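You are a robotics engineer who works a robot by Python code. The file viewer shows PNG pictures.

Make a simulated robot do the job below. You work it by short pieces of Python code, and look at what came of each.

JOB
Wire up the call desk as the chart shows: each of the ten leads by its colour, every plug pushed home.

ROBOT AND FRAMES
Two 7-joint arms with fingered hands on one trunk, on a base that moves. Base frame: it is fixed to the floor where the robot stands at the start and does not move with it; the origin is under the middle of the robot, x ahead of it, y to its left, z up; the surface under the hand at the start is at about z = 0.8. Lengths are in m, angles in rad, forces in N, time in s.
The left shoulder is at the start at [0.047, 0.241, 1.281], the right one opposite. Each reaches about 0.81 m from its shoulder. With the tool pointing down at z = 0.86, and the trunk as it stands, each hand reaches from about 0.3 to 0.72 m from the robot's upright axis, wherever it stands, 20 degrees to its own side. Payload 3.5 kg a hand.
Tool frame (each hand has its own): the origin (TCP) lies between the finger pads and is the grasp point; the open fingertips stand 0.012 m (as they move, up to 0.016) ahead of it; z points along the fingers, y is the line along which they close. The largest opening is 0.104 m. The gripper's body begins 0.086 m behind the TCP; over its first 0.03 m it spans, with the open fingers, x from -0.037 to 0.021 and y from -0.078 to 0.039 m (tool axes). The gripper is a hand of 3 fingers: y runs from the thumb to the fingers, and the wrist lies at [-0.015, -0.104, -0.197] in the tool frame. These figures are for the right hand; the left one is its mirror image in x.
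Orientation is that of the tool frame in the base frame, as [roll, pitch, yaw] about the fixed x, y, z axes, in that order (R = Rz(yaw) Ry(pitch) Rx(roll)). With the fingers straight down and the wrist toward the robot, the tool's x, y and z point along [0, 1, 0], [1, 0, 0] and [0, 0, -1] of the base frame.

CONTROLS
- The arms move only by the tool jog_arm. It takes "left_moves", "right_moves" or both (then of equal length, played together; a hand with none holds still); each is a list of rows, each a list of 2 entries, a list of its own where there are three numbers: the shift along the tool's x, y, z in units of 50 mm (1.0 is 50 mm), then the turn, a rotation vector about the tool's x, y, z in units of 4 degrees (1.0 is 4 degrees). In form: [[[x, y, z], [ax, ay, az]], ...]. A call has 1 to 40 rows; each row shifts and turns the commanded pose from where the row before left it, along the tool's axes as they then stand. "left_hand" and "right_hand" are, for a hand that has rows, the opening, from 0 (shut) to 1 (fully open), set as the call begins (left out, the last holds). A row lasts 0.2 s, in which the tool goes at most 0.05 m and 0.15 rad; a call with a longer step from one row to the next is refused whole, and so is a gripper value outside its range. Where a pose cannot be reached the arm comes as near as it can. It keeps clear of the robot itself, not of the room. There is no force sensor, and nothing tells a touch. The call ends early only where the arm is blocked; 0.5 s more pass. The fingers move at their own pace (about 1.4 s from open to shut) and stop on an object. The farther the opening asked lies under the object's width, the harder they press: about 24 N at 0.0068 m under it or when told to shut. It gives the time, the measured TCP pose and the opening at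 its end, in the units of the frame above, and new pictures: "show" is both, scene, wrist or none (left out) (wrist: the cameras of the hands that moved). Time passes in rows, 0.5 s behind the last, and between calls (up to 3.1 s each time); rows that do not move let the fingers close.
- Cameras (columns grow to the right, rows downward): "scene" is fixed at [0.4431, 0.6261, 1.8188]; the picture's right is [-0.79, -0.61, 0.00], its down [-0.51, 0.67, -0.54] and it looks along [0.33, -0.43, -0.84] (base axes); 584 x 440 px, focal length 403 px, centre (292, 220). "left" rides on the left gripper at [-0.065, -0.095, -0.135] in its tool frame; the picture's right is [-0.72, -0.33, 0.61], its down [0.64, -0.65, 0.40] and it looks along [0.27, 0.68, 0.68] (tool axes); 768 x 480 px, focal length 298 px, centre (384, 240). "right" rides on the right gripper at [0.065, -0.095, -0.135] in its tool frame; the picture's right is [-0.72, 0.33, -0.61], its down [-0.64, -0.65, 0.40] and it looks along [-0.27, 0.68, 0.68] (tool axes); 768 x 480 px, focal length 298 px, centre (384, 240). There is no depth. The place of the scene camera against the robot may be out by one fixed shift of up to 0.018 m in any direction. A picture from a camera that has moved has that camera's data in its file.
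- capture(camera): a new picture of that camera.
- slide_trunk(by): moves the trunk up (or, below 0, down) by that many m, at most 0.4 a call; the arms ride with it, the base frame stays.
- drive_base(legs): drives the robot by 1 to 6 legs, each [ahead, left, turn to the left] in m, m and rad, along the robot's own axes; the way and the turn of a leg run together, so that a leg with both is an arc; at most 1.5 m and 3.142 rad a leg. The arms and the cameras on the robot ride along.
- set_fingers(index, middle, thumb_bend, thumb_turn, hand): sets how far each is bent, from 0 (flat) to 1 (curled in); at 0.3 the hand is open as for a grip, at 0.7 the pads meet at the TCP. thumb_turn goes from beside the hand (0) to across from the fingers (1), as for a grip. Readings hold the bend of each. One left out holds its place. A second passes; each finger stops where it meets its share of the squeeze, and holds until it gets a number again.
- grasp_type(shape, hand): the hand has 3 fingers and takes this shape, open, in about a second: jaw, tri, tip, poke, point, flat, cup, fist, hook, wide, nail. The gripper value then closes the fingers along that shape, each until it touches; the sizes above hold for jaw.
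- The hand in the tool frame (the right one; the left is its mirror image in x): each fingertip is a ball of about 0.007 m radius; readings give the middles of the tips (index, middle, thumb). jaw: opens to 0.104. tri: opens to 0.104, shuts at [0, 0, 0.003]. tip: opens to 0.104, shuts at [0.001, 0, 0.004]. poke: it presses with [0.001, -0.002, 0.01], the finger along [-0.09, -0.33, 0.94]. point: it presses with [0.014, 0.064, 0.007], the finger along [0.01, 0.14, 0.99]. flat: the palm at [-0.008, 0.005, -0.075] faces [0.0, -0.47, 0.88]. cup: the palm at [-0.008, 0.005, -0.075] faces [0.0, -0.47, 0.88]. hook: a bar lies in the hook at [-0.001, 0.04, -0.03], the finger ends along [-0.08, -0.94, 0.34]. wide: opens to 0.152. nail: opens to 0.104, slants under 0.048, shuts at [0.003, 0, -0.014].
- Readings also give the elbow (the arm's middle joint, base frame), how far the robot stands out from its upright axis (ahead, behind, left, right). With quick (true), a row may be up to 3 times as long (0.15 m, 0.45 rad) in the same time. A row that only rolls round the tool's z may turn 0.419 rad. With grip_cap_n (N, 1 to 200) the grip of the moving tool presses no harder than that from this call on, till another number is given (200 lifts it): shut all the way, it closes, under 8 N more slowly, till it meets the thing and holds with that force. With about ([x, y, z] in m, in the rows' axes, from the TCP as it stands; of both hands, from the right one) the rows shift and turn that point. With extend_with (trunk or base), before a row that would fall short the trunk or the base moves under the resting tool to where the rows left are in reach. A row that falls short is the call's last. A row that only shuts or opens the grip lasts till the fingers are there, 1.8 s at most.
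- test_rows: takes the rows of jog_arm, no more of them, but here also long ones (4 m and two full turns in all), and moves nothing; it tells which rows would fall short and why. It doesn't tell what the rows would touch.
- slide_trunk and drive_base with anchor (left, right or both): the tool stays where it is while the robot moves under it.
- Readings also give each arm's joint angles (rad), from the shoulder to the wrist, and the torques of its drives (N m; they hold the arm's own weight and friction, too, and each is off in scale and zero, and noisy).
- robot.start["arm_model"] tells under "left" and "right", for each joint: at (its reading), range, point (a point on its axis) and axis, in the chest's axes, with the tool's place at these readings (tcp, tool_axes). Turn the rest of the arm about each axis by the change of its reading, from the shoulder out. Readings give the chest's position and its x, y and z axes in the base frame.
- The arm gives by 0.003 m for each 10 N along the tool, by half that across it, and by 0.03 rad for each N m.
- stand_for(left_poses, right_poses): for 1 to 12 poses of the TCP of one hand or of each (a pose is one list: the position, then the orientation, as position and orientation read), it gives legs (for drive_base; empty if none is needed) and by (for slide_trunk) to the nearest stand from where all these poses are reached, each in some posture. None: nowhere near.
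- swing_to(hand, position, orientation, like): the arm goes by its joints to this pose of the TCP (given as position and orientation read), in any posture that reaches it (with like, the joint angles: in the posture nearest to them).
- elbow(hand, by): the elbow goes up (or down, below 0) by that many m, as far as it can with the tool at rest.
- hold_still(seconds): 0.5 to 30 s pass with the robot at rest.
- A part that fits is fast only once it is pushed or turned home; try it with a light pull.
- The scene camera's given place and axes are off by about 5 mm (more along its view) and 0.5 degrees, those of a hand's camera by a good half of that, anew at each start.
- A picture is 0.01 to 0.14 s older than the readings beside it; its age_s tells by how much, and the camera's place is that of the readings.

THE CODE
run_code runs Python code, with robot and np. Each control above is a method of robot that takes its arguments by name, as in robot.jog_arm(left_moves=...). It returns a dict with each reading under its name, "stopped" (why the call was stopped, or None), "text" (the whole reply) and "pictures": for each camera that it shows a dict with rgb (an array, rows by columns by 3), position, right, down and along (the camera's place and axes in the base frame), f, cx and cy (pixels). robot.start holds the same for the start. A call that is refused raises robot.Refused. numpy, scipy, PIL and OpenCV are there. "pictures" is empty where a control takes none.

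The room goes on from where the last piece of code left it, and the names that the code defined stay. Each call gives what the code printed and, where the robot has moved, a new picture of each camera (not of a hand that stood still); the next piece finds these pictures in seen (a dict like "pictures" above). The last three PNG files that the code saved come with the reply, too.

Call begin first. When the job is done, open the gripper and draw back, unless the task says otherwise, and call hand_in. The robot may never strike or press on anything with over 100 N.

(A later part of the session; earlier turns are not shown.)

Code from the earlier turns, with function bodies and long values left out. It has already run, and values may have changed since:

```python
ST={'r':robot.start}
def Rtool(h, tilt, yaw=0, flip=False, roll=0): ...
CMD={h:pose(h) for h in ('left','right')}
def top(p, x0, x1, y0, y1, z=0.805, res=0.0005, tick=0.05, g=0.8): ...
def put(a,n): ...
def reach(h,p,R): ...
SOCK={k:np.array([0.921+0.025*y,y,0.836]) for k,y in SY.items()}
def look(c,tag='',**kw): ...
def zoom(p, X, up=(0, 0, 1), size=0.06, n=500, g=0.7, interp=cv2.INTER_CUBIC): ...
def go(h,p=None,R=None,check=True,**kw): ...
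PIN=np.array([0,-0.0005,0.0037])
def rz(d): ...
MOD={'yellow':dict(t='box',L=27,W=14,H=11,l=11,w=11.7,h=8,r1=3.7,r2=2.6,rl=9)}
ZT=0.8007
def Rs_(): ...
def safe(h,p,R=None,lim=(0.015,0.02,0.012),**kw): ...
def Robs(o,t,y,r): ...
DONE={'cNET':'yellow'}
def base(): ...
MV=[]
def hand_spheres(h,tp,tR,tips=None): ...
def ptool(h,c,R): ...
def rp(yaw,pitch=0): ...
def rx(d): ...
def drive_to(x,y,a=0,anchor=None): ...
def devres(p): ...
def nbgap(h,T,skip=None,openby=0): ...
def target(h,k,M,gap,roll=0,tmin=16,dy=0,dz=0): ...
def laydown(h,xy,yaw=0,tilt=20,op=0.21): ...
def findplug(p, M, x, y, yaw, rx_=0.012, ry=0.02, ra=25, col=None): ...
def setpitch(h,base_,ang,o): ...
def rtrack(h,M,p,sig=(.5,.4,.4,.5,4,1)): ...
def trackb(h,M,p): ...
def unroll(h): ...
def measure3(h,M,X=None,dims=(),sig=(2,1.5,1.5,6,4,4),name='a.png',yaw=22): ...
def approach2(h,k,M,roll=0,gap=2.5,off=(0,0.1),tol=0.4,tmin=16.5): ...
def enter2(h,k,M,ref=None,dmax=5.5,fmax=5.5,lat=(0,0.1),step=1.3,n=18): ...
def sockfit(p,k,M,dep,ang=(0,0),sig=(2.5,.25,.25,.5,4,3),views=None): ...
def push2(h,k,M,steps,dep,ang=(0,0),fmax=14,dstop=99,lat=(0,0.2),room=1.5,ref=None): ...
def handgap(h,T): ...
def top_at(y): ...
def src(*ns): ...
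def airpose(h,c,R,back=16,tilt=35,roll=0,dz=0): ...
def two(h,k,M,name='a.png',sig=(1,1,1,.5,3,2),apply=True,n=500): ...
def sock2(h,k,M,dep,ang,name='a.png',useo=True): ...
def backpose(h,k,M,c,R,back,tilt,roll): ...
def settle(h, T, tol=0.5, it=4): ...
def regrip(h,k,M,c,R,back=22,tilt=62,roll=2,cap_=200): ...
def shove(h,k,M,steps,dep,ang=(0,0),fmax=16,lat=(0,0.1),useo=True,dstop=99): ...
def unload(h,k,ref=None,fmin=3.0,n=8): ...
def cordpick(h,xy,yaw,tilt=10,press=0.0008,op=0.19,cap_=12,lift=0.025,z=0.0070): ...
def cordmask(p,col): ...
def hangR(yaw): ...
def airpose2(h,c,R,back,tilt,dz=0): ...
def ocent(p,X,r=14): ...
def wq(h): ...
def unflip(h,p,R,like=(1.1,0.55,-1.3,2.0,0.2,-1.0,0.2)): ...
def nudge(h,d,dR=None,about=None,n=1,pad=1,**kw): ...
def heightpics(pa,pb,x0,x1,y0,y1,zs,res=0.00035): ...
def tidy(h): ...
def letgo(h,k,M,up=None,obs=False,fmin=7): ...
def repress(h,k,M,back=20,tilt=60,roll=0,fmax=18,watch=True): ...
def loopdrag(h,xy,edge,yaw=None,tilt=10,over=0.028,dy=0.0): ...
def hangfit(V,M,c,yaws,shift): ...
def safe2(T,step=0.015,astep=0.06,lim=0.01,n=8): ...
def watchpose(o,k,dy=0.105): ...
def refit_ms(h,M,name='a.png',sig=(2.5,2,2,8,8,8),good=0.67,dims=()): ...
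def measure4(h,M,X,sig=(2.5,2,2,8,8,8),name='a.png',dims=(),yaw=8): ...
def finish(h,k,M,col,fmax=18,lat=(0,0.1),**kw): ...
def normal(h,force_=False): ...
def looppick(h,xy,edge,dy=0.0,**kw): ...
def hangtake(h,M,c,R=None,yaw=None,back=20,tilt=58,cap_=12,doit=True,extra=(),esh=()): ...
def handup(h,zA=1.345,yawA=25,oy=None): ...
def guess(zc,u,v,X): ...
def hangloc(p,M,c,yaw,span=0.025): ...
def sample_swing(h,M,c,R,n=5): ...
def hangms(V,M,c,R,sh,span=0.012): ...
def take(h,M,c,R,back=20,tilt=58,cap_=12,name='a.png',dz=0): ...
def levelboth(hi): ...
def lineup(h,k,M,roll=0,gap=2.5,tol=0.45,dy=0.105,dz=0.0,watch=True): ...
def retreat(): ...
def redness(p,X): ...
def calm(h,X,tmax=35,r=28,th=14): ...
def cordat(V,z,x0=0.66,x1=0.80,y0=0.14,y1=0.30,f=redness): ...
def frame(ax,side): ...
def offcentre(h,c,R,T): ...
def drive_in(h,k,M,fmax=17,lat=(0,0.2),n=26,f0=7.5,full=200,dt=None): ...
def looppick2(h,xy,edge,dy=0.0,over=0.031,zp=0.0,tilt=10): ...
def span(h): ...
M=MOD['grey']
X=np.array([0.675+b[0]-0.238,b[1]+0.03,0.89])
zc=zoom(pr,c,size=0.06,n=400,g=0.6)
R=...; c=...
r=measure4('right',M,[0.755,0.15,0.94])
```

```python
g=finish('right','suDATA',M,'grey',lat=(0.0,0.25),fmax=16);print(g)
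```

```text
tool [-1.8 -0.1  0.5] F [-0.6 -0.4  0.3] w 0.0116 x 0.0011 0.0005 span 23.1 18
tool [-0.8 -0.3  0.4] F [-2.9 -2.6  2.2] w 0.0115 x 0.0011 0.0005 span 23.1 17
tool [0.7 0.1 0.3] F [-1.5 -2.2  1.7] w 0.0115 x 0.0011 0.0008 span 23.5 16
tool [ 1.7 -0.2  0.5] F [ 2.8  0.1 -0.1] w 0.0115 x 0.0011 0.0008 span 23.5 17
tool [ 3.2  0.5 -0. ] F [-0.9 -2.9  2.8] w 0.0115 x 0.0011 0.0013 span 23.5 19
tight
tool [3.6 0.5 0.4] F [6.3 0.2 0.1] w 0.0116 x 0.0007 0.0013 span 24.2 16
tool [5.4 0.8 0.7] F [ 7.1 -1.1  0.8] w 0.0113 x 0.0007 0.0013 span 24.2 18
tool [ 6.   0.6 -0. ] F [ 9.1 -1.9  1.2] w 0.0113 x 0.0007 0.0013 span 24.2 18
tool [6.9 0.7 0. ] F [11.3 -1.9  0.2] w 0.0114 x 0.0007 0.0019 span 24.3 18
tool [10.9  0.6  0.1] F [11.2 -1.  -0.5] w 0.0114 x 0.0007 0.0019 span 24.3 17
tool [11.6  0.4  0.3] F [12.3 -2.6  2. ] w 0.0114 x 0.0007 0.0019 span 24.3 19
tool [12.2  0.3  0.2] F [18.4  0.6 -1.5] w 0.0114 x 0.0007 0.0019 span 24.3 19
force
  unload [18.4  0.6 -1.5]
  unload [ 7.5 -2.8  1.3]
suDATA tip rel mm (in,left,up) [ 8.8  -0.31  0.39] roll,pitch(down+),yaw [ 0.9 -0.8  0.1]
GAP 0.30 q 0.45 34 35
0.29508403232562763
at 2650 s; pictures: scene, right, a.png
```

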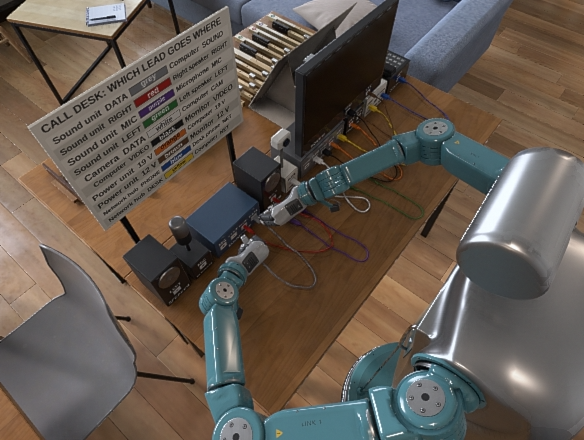

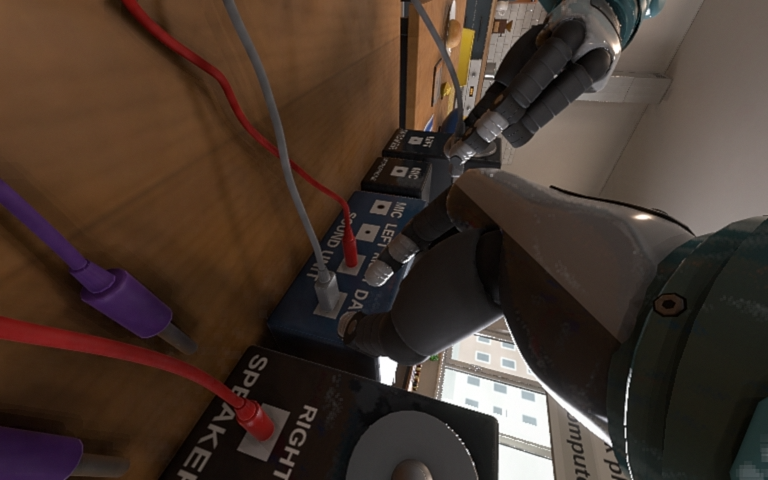

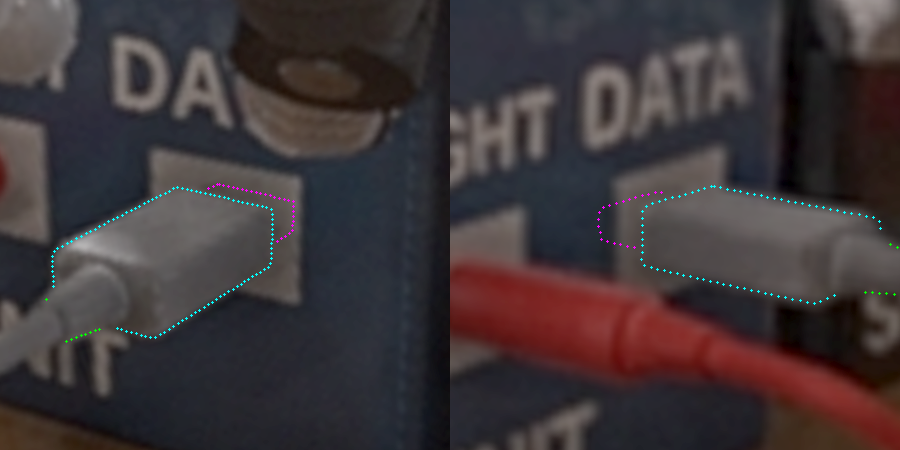

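```python
safe('right',CMD['right'][0]+[-0.05,-0.03,0.07],lim=(0.002,0.012,0.004),step=0.015,grip=0.22)
safe('right',[0.79,-0.02,1.0],Robs('right',45,-10,-10))
safe('left',*ptool('left',[0.77,0.27,1.0],rz(0)),step=0.012)
safe('left',*ptool('left',[0.74,0.21,1.10],rz(0)),step=0.012)
p=look('right');put(zoom(p,[0.74,0.2,0.92],size=0.45,n=600,g=0.6)['rgb'],'b.png')
drive_to(0.24,0.05)
p=look('right');put(zoom(p,[0.74,0.12,0.92],size=0.45,n=600,g=0.6)['rgb'],'c.png');print(CMD['left'][0],CMD['right'][0],wq('left'))
```

```text
base [0.2411, 0.0529, 0.007]
[0.7179 0.0855 1.1054] [ 0.7878 -0.1416  0.9993] (0.0081, [-0.0008, 0.0101, 0.0039], [-0.0006, -0.0138, 0.0031])
at 2662 s; pictures: scene, right, left, b.png, c.png
```

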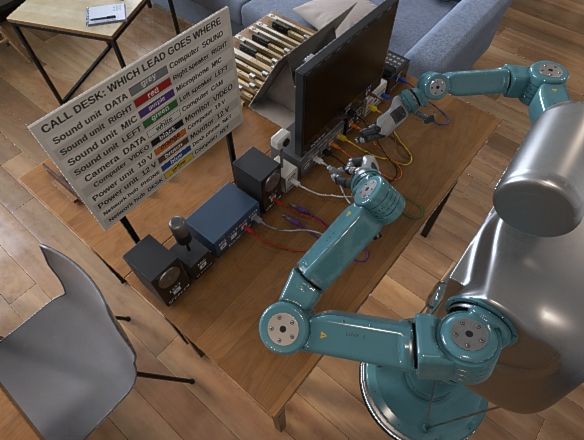

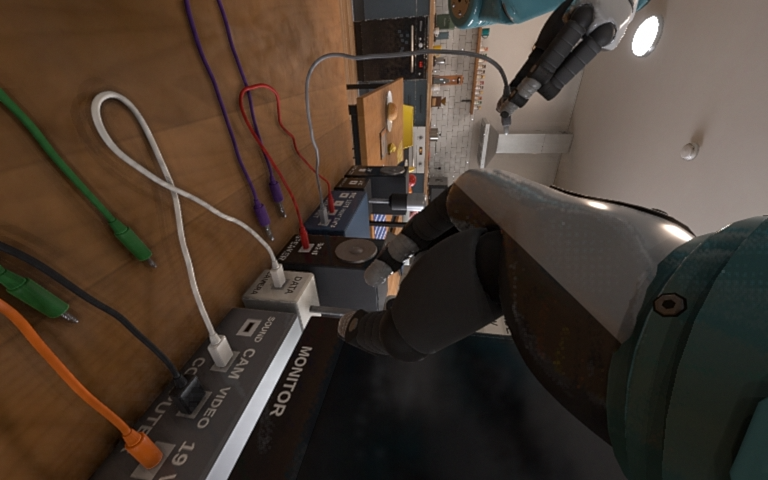

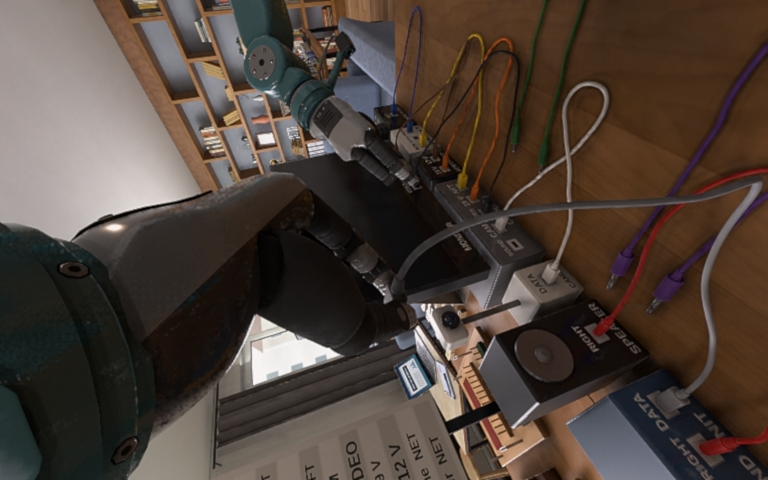

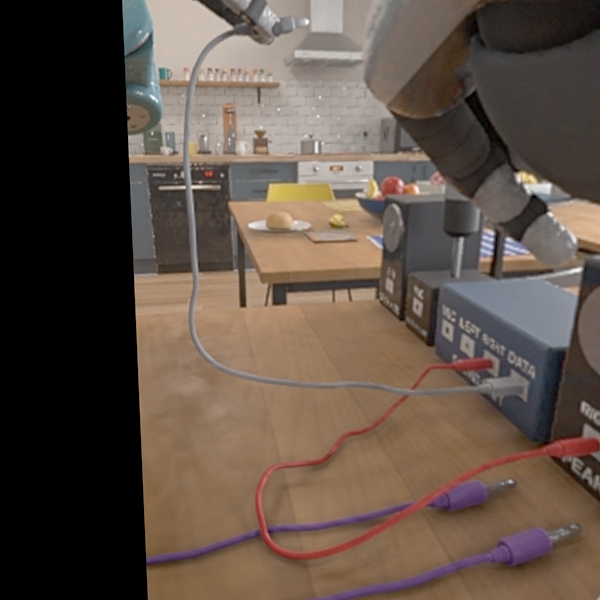

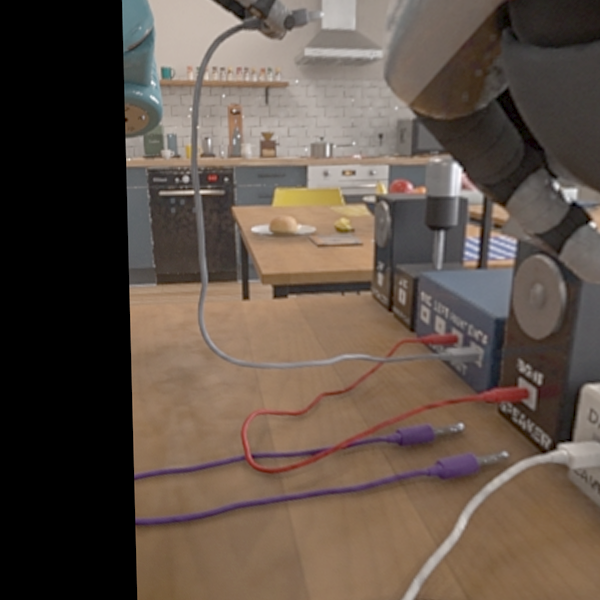

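```python
safe('left',*ptool('left',[0.76,0.07,0.99],rz(0)),step=0.012)
drive_to(0.24,-0.04)
r=measure4('left',M,[0.755,-0.02,0.935]);print(offcentre('left',r[1],r[2],MV[0]['tool']))
```

```text
base [0.2406, -0.0397, 0.002]
nk [21, 24, 11]
starts 2.5 s
fit c [ 0.7537 -0.0178  0.9372] rpy [ 3.  -8.  -6.2] n 547 q 0.69 sd [0.3 0.3 0.2 0.5 0.3 0.2] {} sh [0.  0.1 0.3]
in hand (roll,pitch,yaw vs tilt 35): [3.5 8.8 1.6] [11.7 -1.9 14.5]
(0.0081, [-0.0008, 0.0101, 0.0039], [-0.0006, -0.0138, 0.0031]) tilt 43.8 back 16.5
[(16.7, 1.0), (16.4, 0.3)]
at 2678 s; pictures: scene, right, left, a.png
```

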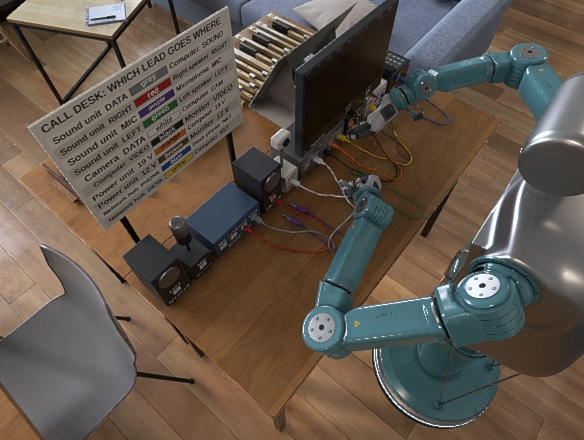

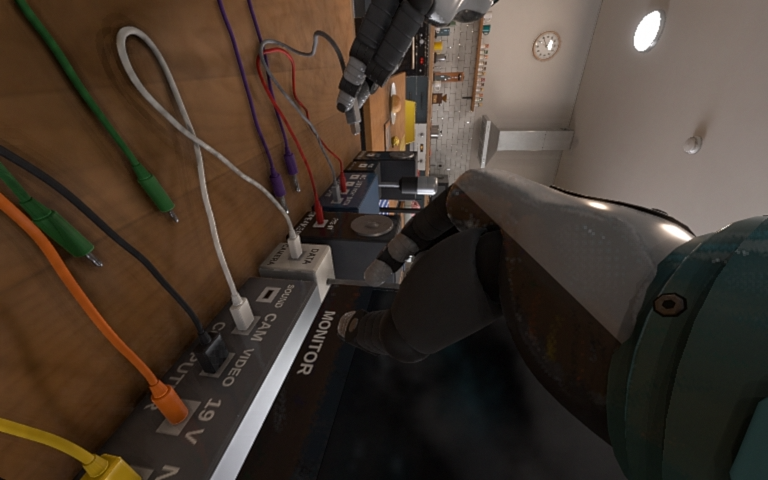

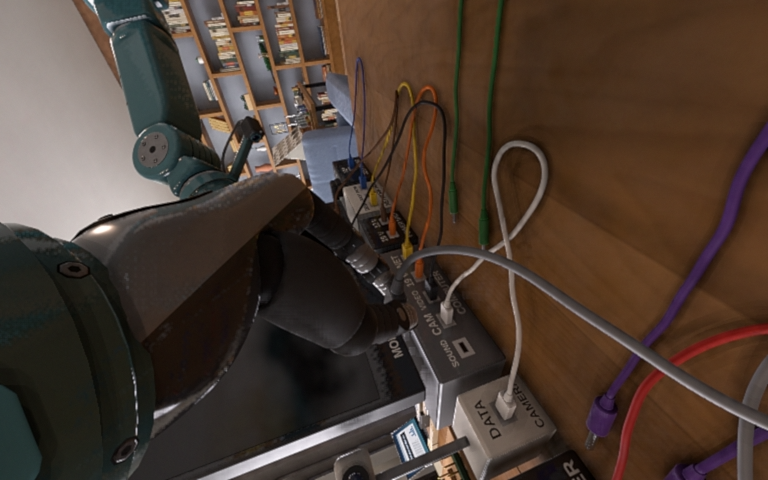

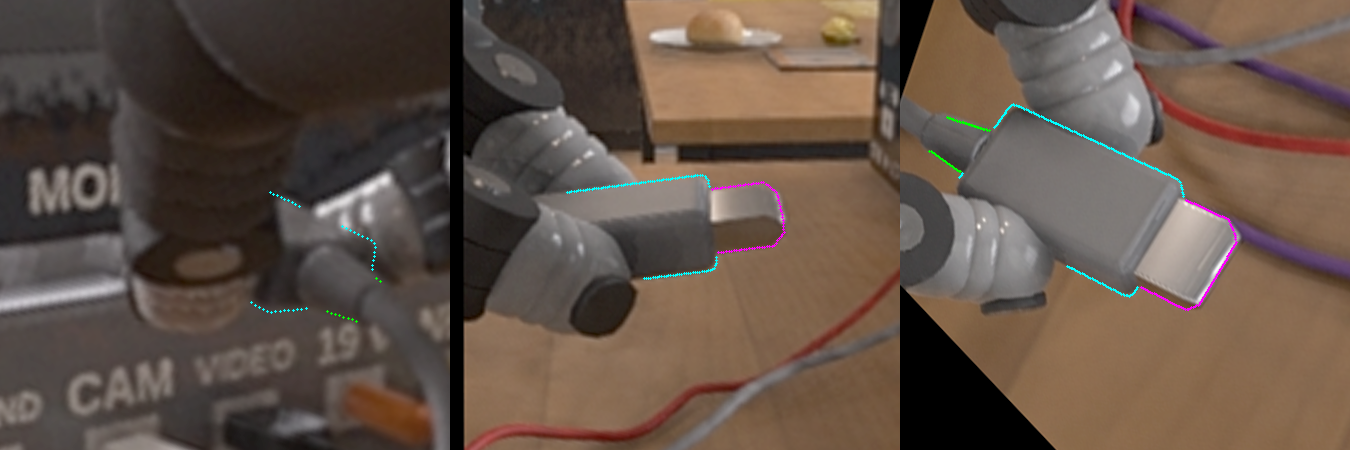

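```python
res=lineup('left','cSOUND',M,dy=0.095,dz=0.005);print(wq('left'))
```

```text
at home: neighbours {'c19': 91.7, 'cVIDEO': 46.8, 'cCAM': 8.1, 'cam': 27.3} face 8.4 desk 30.5
q [1.203, 0.293, -1.258, 1.325, 0.941, -0.567, -0.859] slip [-0.21  0.02]
  servo [-2.86  1.66 -0.2 ] [-0.3  0.4] 5 sd 0.21 
  servo [-2.9   0.08  0.85] [-0.2  0.4] 6 sd 0.23 
  servo [-2.96  0.16 -0.04] [-0.3  0.4] 6 sd 0.23 
two: tip [-2.26 -0.1  -0.28] [0.3 0.4] q 0.44 was [-2.96  0.14 -0.07] w 0.0081
(0.0081, [-0.0008, 0.0101, 0.0039], [-0.0006, -0.0138, 0.0031])
at 2686 s; pictures: scene, right, left, b.png
```

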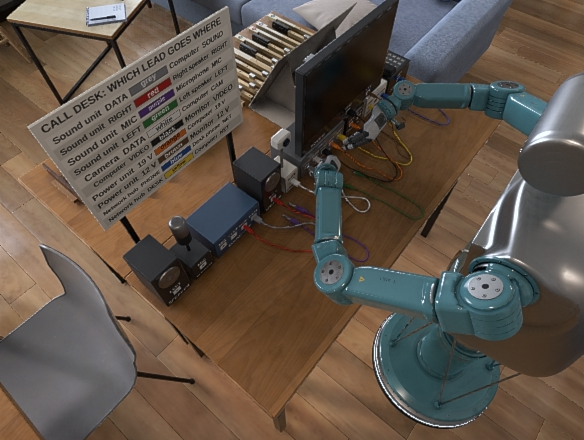

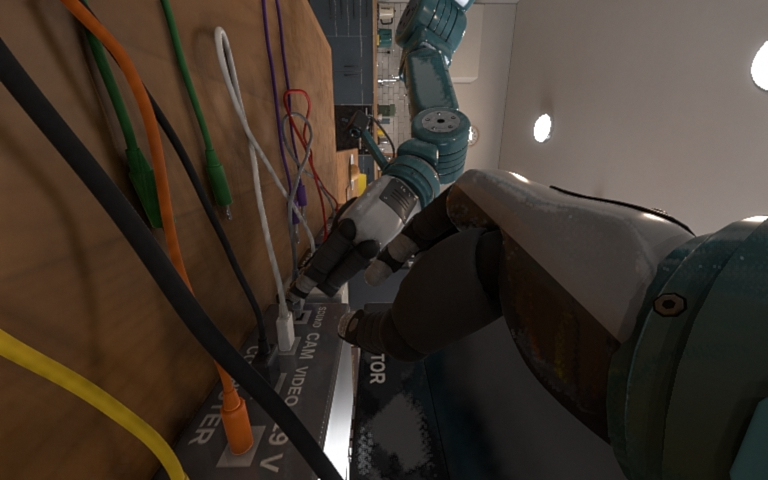

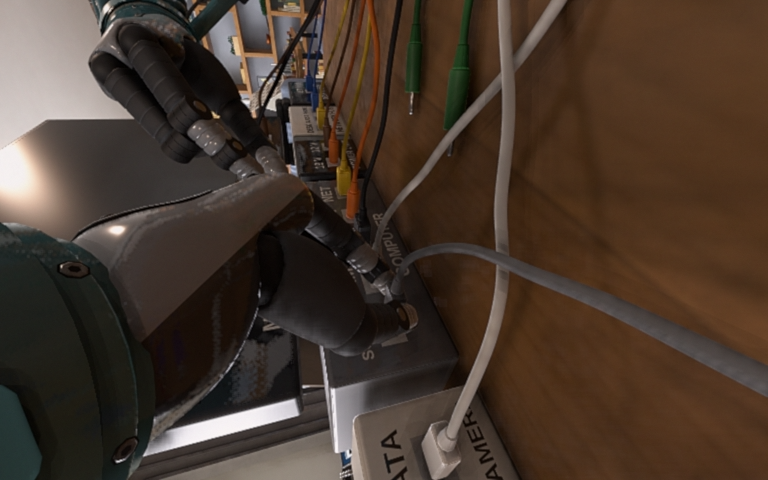

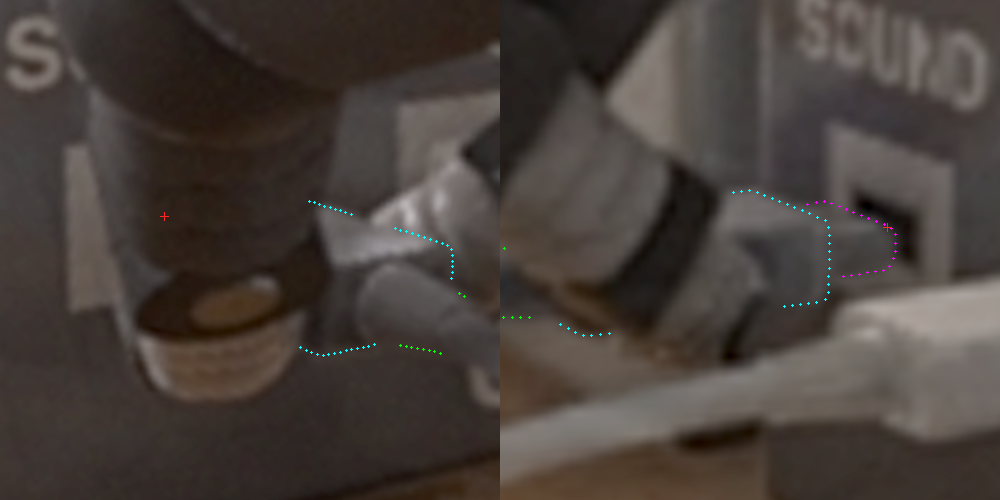

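```python
g=finish('left','cSOUND',M,'grey',lat=(0.1,0.2),fmax=15.5);print(g)
```

```text
tool [-1.6 -0.1 -0.1] F [-1.   1.   0.7] w 0.0081 x -0.0008 -0.0006 span 23.9 6
tool [-0.2 -0.2 -0.1] F [-1.1  1.1  1. ] w 0.0081 x -0.0008 -0.0006 span 23.9 5
tool [0.7 0.4 0.6] F [0.5 1.3 1. ] w 0.0081 x -0.0008 -0.0006 span 23.9 5
tool [1.5 0.3 0.3] F [ 2.8 -0.1  0.4] w 0.0081 x -0.0008 -0.0006 span 23.9 6
tool [2.3 0.3 0.2] F [3.  0.6 1. ] w 0.0081 x -0.0008 -0.0006 span 23.9 5
tool [ 3.  -0.3  0.1] F [4.  0.5 1.4] w 0.0081 x -0.0008 -0.0006 span 23.9 6
tight
tool [ 4.2 -0.4 -0.1] F [ 7.4 -0.8  0.2] w 0.0081 x -0.0008 -0.0023 span 24.2 6
tool [ 5.6 -0.6 -0.5] F [10.7 -1.5 -0.1] w 0.0081 x -0.0008 -0.0023 span 24.2 7
tool [ 6.4 -0.9  0.4] F [12.5 -1.   0.8] w 0.0082 x -0.0008 -0.0023 span 24.2 6
tool [10.2  0.1  0.4] F [10.5  0.2  0.8] w 0.0082 x -0.0008 -0.0018 span 23.0 8
tool [10.6  0.2  0.5] F [14.9 -2.2 -0.3] w 0.0083 x -0.0008 -0.0018 span 23.0 7
tool [11.8 -0.1  0.3] F [17.1 -3.  -0.6] w 0.0083 x -0.0008 -0.0018 span 23.0 8
force
  unload [17.1 -3.  -0.6]
  unload [ 9.6 -0.6  0.6]
cSOUND tip rel mm (in,left,up) [9.28 0.03 0.25] roll,pitch(down+),yaw [ 0.7 -0.9  0.2]
GAP -0.18 q 0.35 18 16
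-0.17961193402702946
at 2698 s; pictures: scene, left, a.png
```

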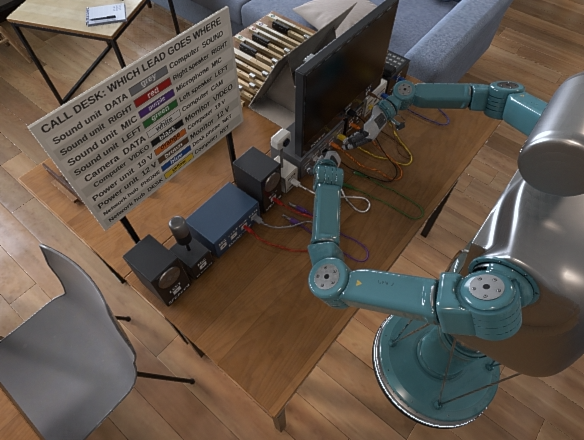

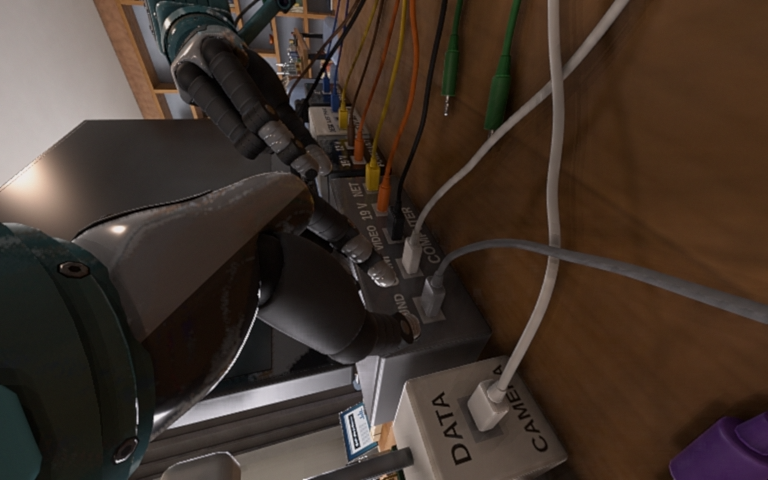

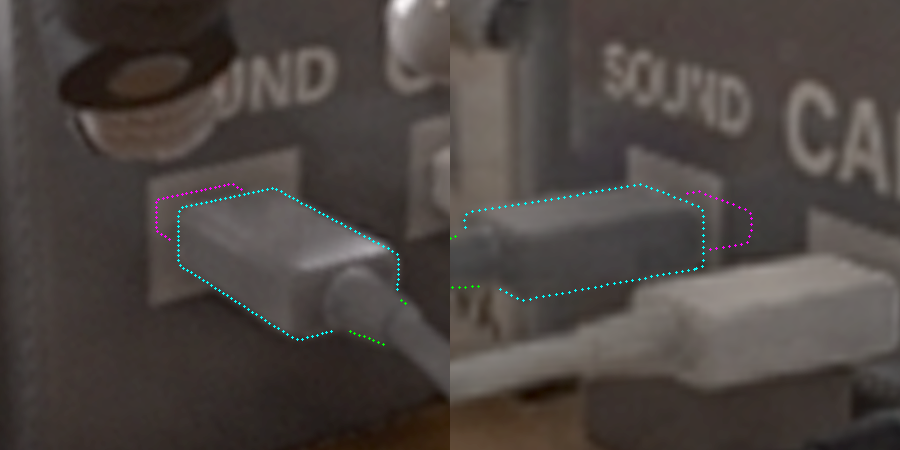

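```python
retreat();p=look('right');put(top(p,0.95,0.50,0.35,-0.3,res=0.0006),'c.png')
M=MOD['green'];DONE['suLEFT']='green'
for k in('suLEFT','suMIC'):
  for h in('right','left'):
    for tilt in(47,58):
      out=[]
      for roll in(-30,-15,0,15,30):
        Rg=Rs_()@rx(roll)@Rtool(h,tilt);P=SOCK[k]-Rs_()[:,0]*0.020-Rg@PIN
        g=nbgap(h,(P,Rg),skip=k,openby=-0.004);Q,r=hand_spheres(h,P,Rg,tips=ST['r'][h+'_fingertips'])
        out.append('%d: %.1f d%.0f'%(roll,min(g.values()),((Q[:,2]-r).min()-ZT)*1e3))
      print(k,h,tilt,out)
DONE.pop('suLEFT');print(span('left'),span('right'))
```

```text
base [0.0985, -0.0409, -0.009]
[1.049, 0.976, -0.494, 2.072, 1.539, -1.346, -0.88] [ 0.0001 -0.0008  0.0001]
suLEFT right 47 ['-30: 17.3 d22', '-15: 9.9 d27', '0: 3.0 d32', '15: -1.5 d28', '30: -7.2 d5']
suLEFT right 58 ['-30: 15.7 d22', '-15: 8.4 d27', '0: 2.2 d32', '15: -1.6 d6', '30: -6.9 d-22']
suLEFT left 47 ['-30: 17.5 d5', '-15: 14.9 d27', '0: 10.2 d32', '15: 4.5 d27', '30: -4.3 d23']
suLEFT left 58 ['-30: 17.5 d-22', '-15: 13.7 d6', '0: 9.4 d32', '15: 1.9 d27', '30: -2.2 d23']
suMIC right 47 ['-30: 17.4 d22', '-15: 9.9 d27', '0: 3.0 d32', '15: -1.4 d28', '30: -7.2 d5']
suMIC right 58 ['-30: 15.7 d22', '-15: 8.4 d27', '0: 2.2 d32', '15: -1.6 d6', '30: -6.8 d-22']
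suMIC left 47 ['-30: 17.5 d5', '-15: 14.9 d27', '0: 10.2 d32', '15: 4.5 d27', '30: -4.3 d23']
suMIC left 58 ['-30: 17.6 d-22', '-15: 13.8 d6', '0: 9.4 d32', '15: 1.9 d27', '30: -2.2 d23']
38.1 38.6
at 2709 s; pictures: scene, right, left, c.png
```

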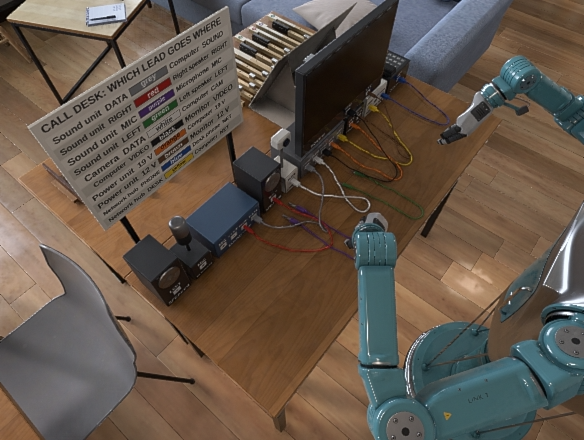

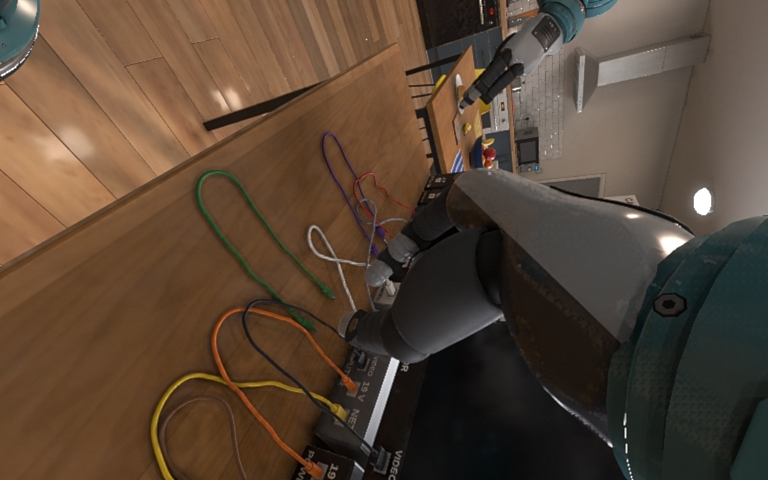

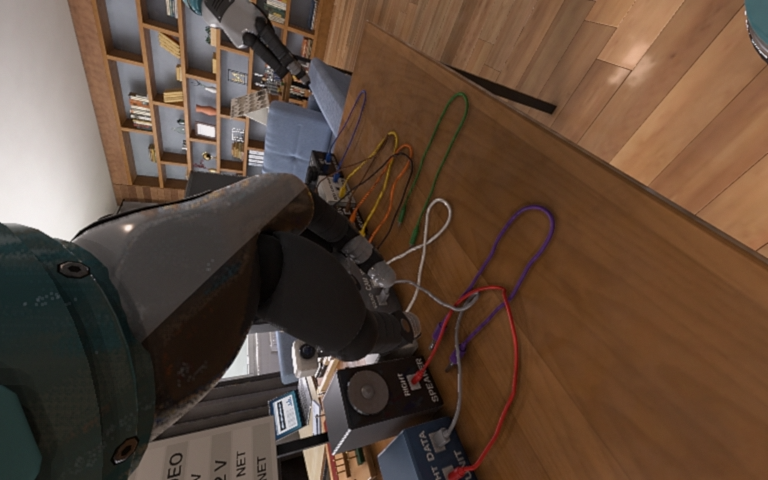

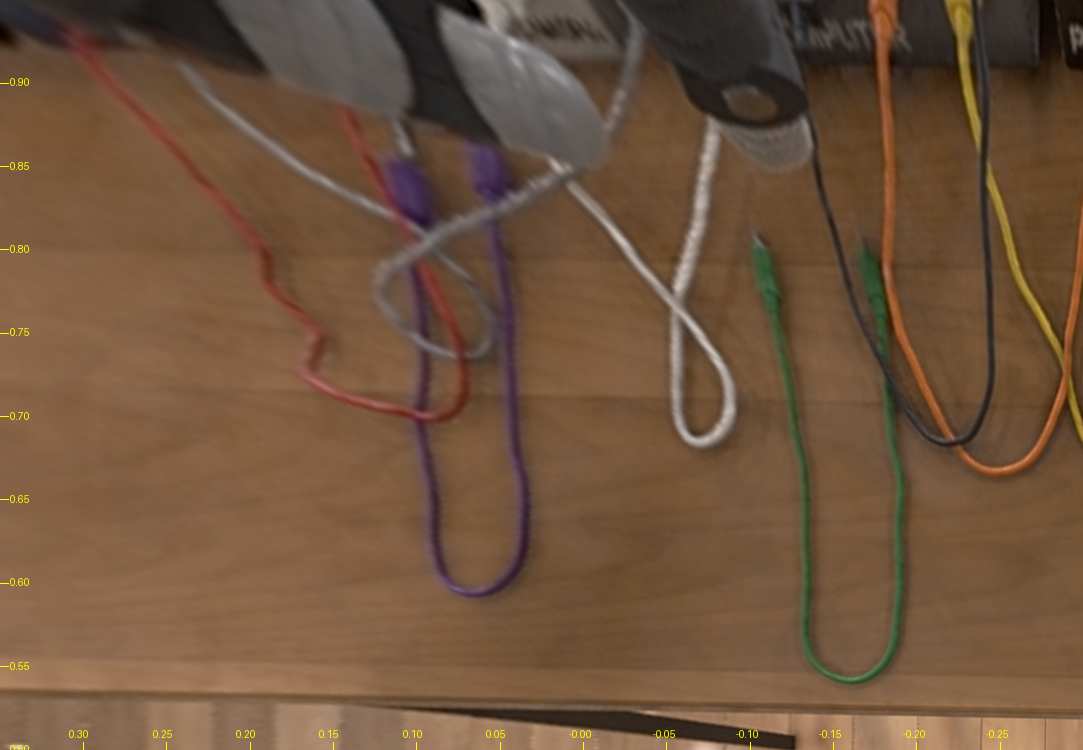

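```python
print({k:v for k,v in ST['r'].items() if 'stand' in k or 'out' in k})
safe('right',[0.60,-0.17,0.90],Rtool('right',15),pad=1);p=look('right');put(top(p,0.70,0.48,-0.05,-0.28,res=0.0004,z=0.8027,tick=0.02),'b.png');print(p['nk'])
```

```text
{'stands out': [0.531, 0.24, 0.566, 0.561]}
0
at 2710 s; pictures: scene, right, b.png
```

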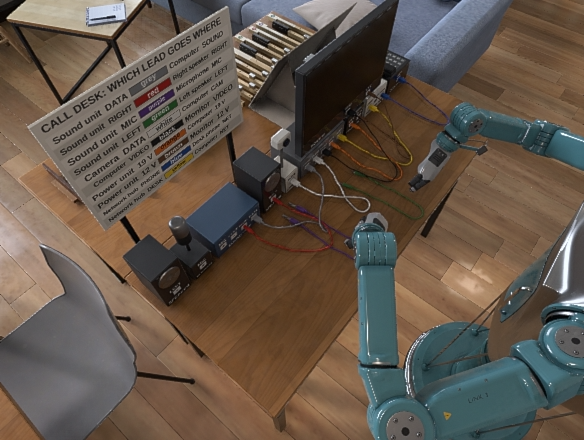

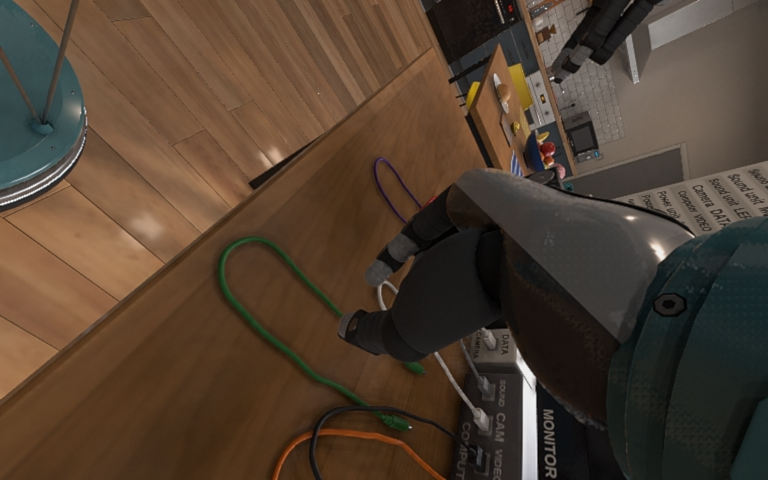

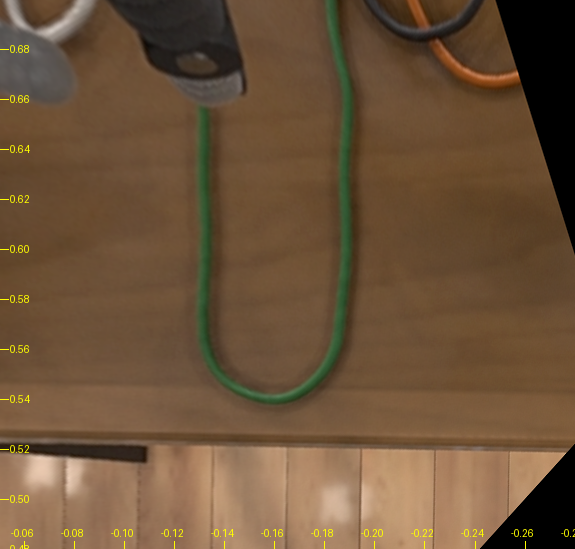

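```python
sp=looppick2('right',(0.540,-0.160),0.5245,zp=-0.0005)
```

```text
h [7.4 8.8] [-0.2  0.   0.1] 0
(0.0, [0.003, 0.0036, 0.004], [-0.0001, -0.0062, 0.0038]) span 9.8
at 2724 s; pictures: scene, right, a.png
```

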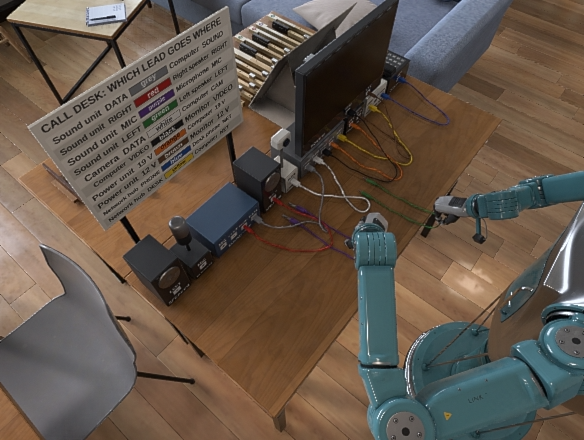

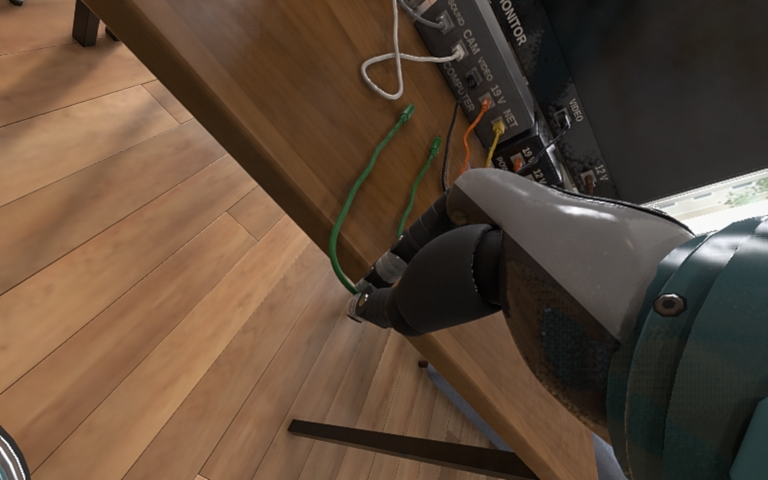

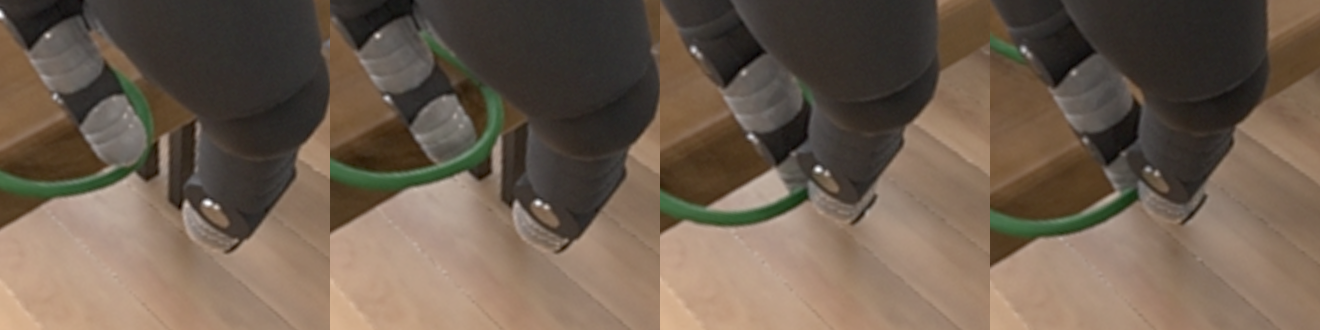

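```python
safe('left',[0.56,0.0,0.88],Robs('left',30,10,0),pad=1);p1=look('left')
go('right',[0.46,-0.155,0.86],step=0.006,pad=1);p2=look('left');pr=look('right');print(span('right'))
put(np.hstack([zoom(p1,[0.49,-0.16,0.82],size=0.1,n=450,g=0.6)['rgb'],zoom(p2,CMD['right'][0],size=0.1,n=450,g=0.6)['rgb'],zoom(p2,[0.70,-0.16,0.81],size=0.2,n=450,g=0.6)['rgb']]),'a.png')
```

```text
9.8
at 2729 s; pictures: scene, right, left, a.png
```

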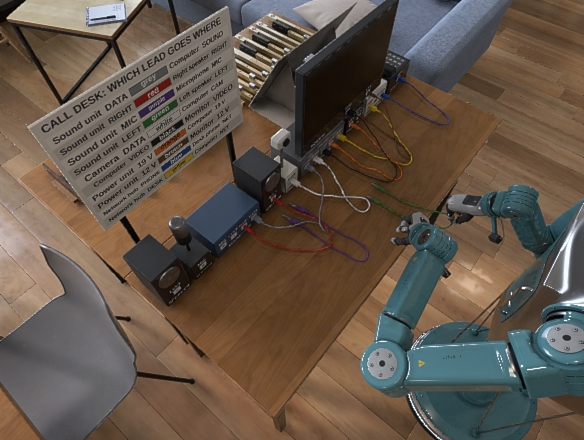

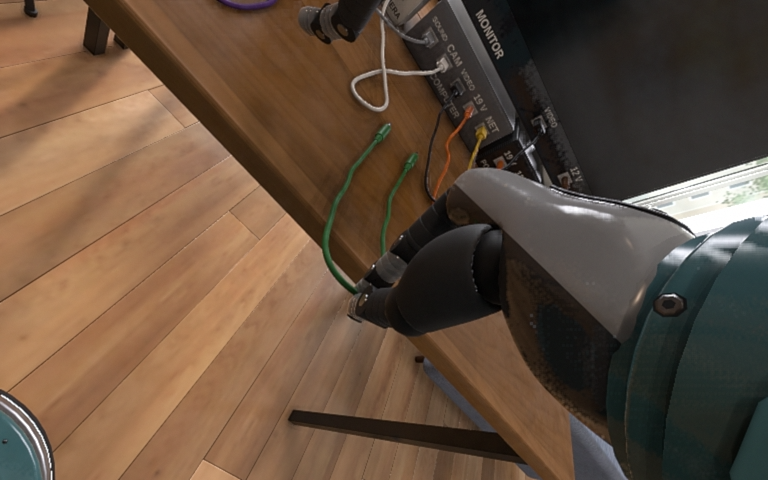

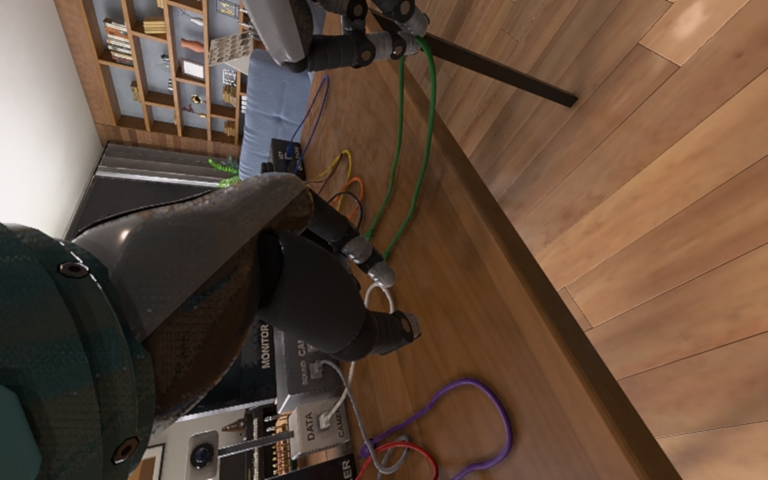

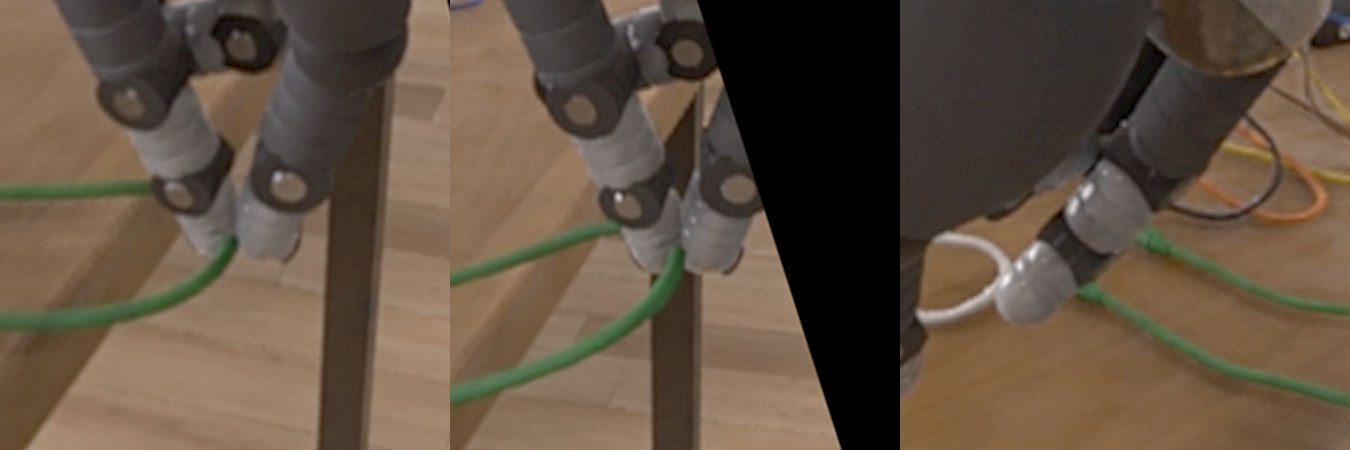

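```python
M=MOD['green']
safe('left',[0.60,0.15,0.98],Robs('left',30,15,0))
safe('right',[0.50,-0.15,0.96],step=0.008,lim=(0.01,0.0,0.01));print(span('right'))
safe('right',[0.58,-0.145,1.06],Rtool('right',15,yaw=-60),step=0.008,astep=0.05);print(span('right'))
safe('right',[0.62,-0.13,1.14],Rtool('right',20,yaw=-30),step=0.008,astep=0.05);print(span('right'))
safe('right',[0.56,-0.08,1.18],Rtool('right',25,yaw=5),step=0.008,astep=0.05,pad=1);print(span('right'))
drive_to(0.15,0.15);drive_to(0.24,0.29);print(base(),CMD['left'][0],CMD['right'][0])
safe('left',[0.745,CMD['right'][0][1]+0.17,0.95],Robs('left',30,15,0),pad=2)
X=CMD['right'][0]+[0,0,-0.28];calm('left',X,tmax=30,r=40);pr=look('left');zc=zoom(pr,X,size=0.16,n=640,g=0.55);put(zc['rgb'],'a.png');print(pr['nk'],span('right'))
```

```text
Traceback (most recent call last):
  File "code301", line 4, in <module>
    safe('right',[0.50,-0.15,0.96],step=0.008,lim=(0.01,0.0,0.01));print(span('right'))
    ~~~~^^^^^^^^^^^^^^^^^^^^^^^^^^^^^^^^^^^^^^^^^^^^^^^^^^^^^^^^^^
  File "code30", line 12, in safe
    return go(h,p,R,**kw)
  File "code21", line 7, in go
    if not ok: raise RuntimeError('no reach: '+t[:600])
               ^^^^^^^^^^^^^^^^^^^^^^^^^^^^^^^^^^^^^^^^
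RuntimeError: no reach: right hand would fall short: row 1, 2, 3 (row 1: the arm would meet the robot's body; short by 0.029 m and 0.0 rad; another posture of the arm reaches the last pose; with extend_with the robot looks for a place from which the rows are in reach)
right fingertips at the last pose, as now bent (base frame): [[0.503, -0.148, 0.956], [0.498, -0.148, 1.02], [0.494, -0.15, 0.956]]
at 2731 s; pictures: scene, left
```

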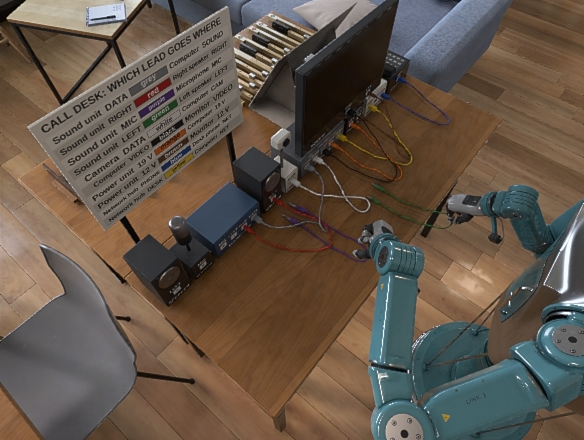

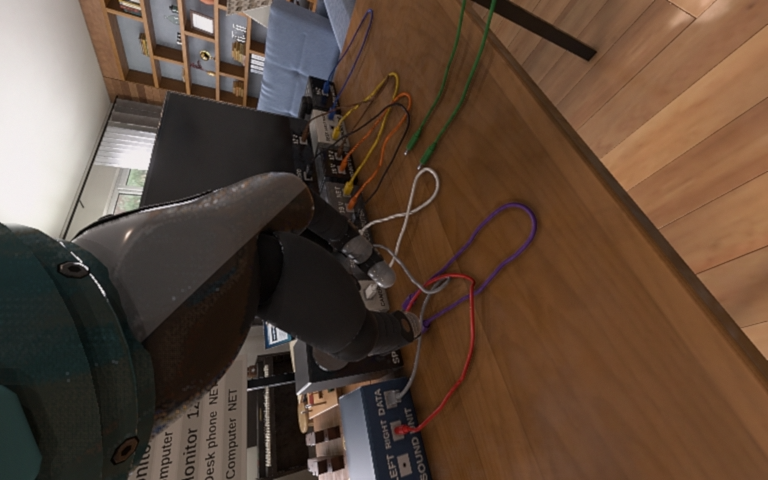

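```python
print(ST['r']['right_joint angles'],ST['r'].get('right_elbow'))
for P,yw in(([0.50,-0.155,0.87],-90),([0.50,-0.16,0.90],-70),([0.49,-0.18,0.90],-60),([0.52,-0.17,0.93],-60),([0.53,-0.16,0.96],-70)):
    ok,t=reach('right',np.array(P),Rtool('right',12,yaw=yw));print(P,yw,ok,'' if ok else t[:160])
```

```text
[0.209, -0.019, -0.696, 2.48, -0.565, -2.007, 0.26] [0.2115, -0.2593, 0.8481]
[0.5, -0.155, 0.87] -90 True 
[0.5, -0.16, 0.9] -70 False right hand would fall short: row 3 (row 3: the arm would meet the robot's body; short by 0.009 m and 0.052 rad; another posture of the arm reaches the last pose
[0.49, -0.18, 0.9] -60 False right hand would fall short: row 2, 3, 4 (row 2: joint 4, 6 at its end (1 is at the shoulder); short by 0.014 m and 0.14 rad; the last pose is in reach with the
[0.52, -0.17, 0.93] -60 False right hand would fall short: row 2, 3, 4 (row 2: the arm would meet the robot's body; short by 0.012 m and 0.07 rad; another posture of the arm reaches the last
[0.53, -0.16, 0.96] -70 False right hand would fall short: row 1, 2, 3 (row 1: the arm would meet the robot's body; short by 0.026 m and 0.07 rad; another posture of the arm reaches the last
at 2731 s; pictures: scene
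```

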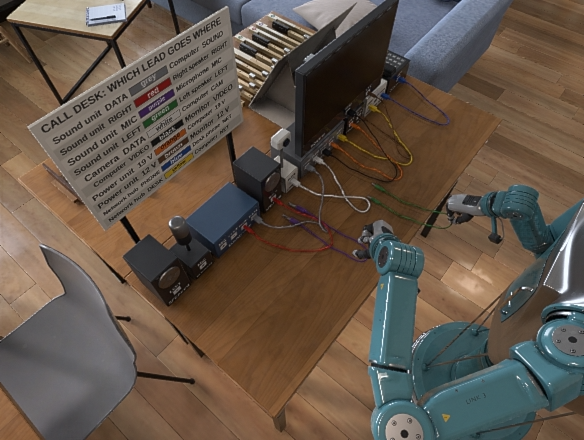

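```python
b=base();drive_to(b[0]-0.08,b[1],anchor='right');print(CMD['right'][0],ST['r']['right_joint angles'],span('right'))
safe('right',[0.50,-0.15,0.96],step=0.008,lim=(0.01,0.0,0.01));print(span('right'))
safe('right',[0.57,-0.145,1.06],Rtool('right',15,yaw=-60),step=0.008,astep=0.05);print(span('right'))
safe('right',[0.60,-0.13,1.14],Rtool('right',20,yaw=-30),step=0.008,astep=0.05);print(span('right'),ST['r']['right_joint angles'])
```

```text
base [0.0195, -0.0414, 0.008]
[ 0.4595 -0.1549  0.8592] [0.382, -0.079, -0.522, 2.243, -0.433, -1.92, 0.22] 9.8
Traceback (most recent call last):
  File "code303", line 3, in <module>
    safe('right',[0.50,-0.15,0.96],step=0.008,lim=(0.01,0.0,0.01));print(span('right'))
    ~~~~^^^^^^^^^^^^^^^^^^^^^^^^^^^^^^^^^^^^^^^^^^^^^^^^^^^^^^^^^^
  File "code30", line 12, in safe
    return go(h,p,R,**kw)
  File "code21", line 7, in go
    if not ok: raise RuntimeError('no reach: '+t[:600])
               ^^^^^^^^^^^^^^^^^^^^^^^^^^^^^^^^^^^^^^^^
RuntimeError: no reach: right hand would fall short: row 2, 3 (row 2: the arm would meet the robot's body; short by 0.027 m and 0.0 rad; another posture of the arm reaches the last pose; with extend_with the robot looks for a place from which the rows are in reach)
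right fingertips at the last pose, as now bent (base frame): [[0.503, -0.149, 0.957], [0.498, -0.149, 1.021], [0.494, -0.151, 0.958]]
at 2733 s; pictures: scene, left
```

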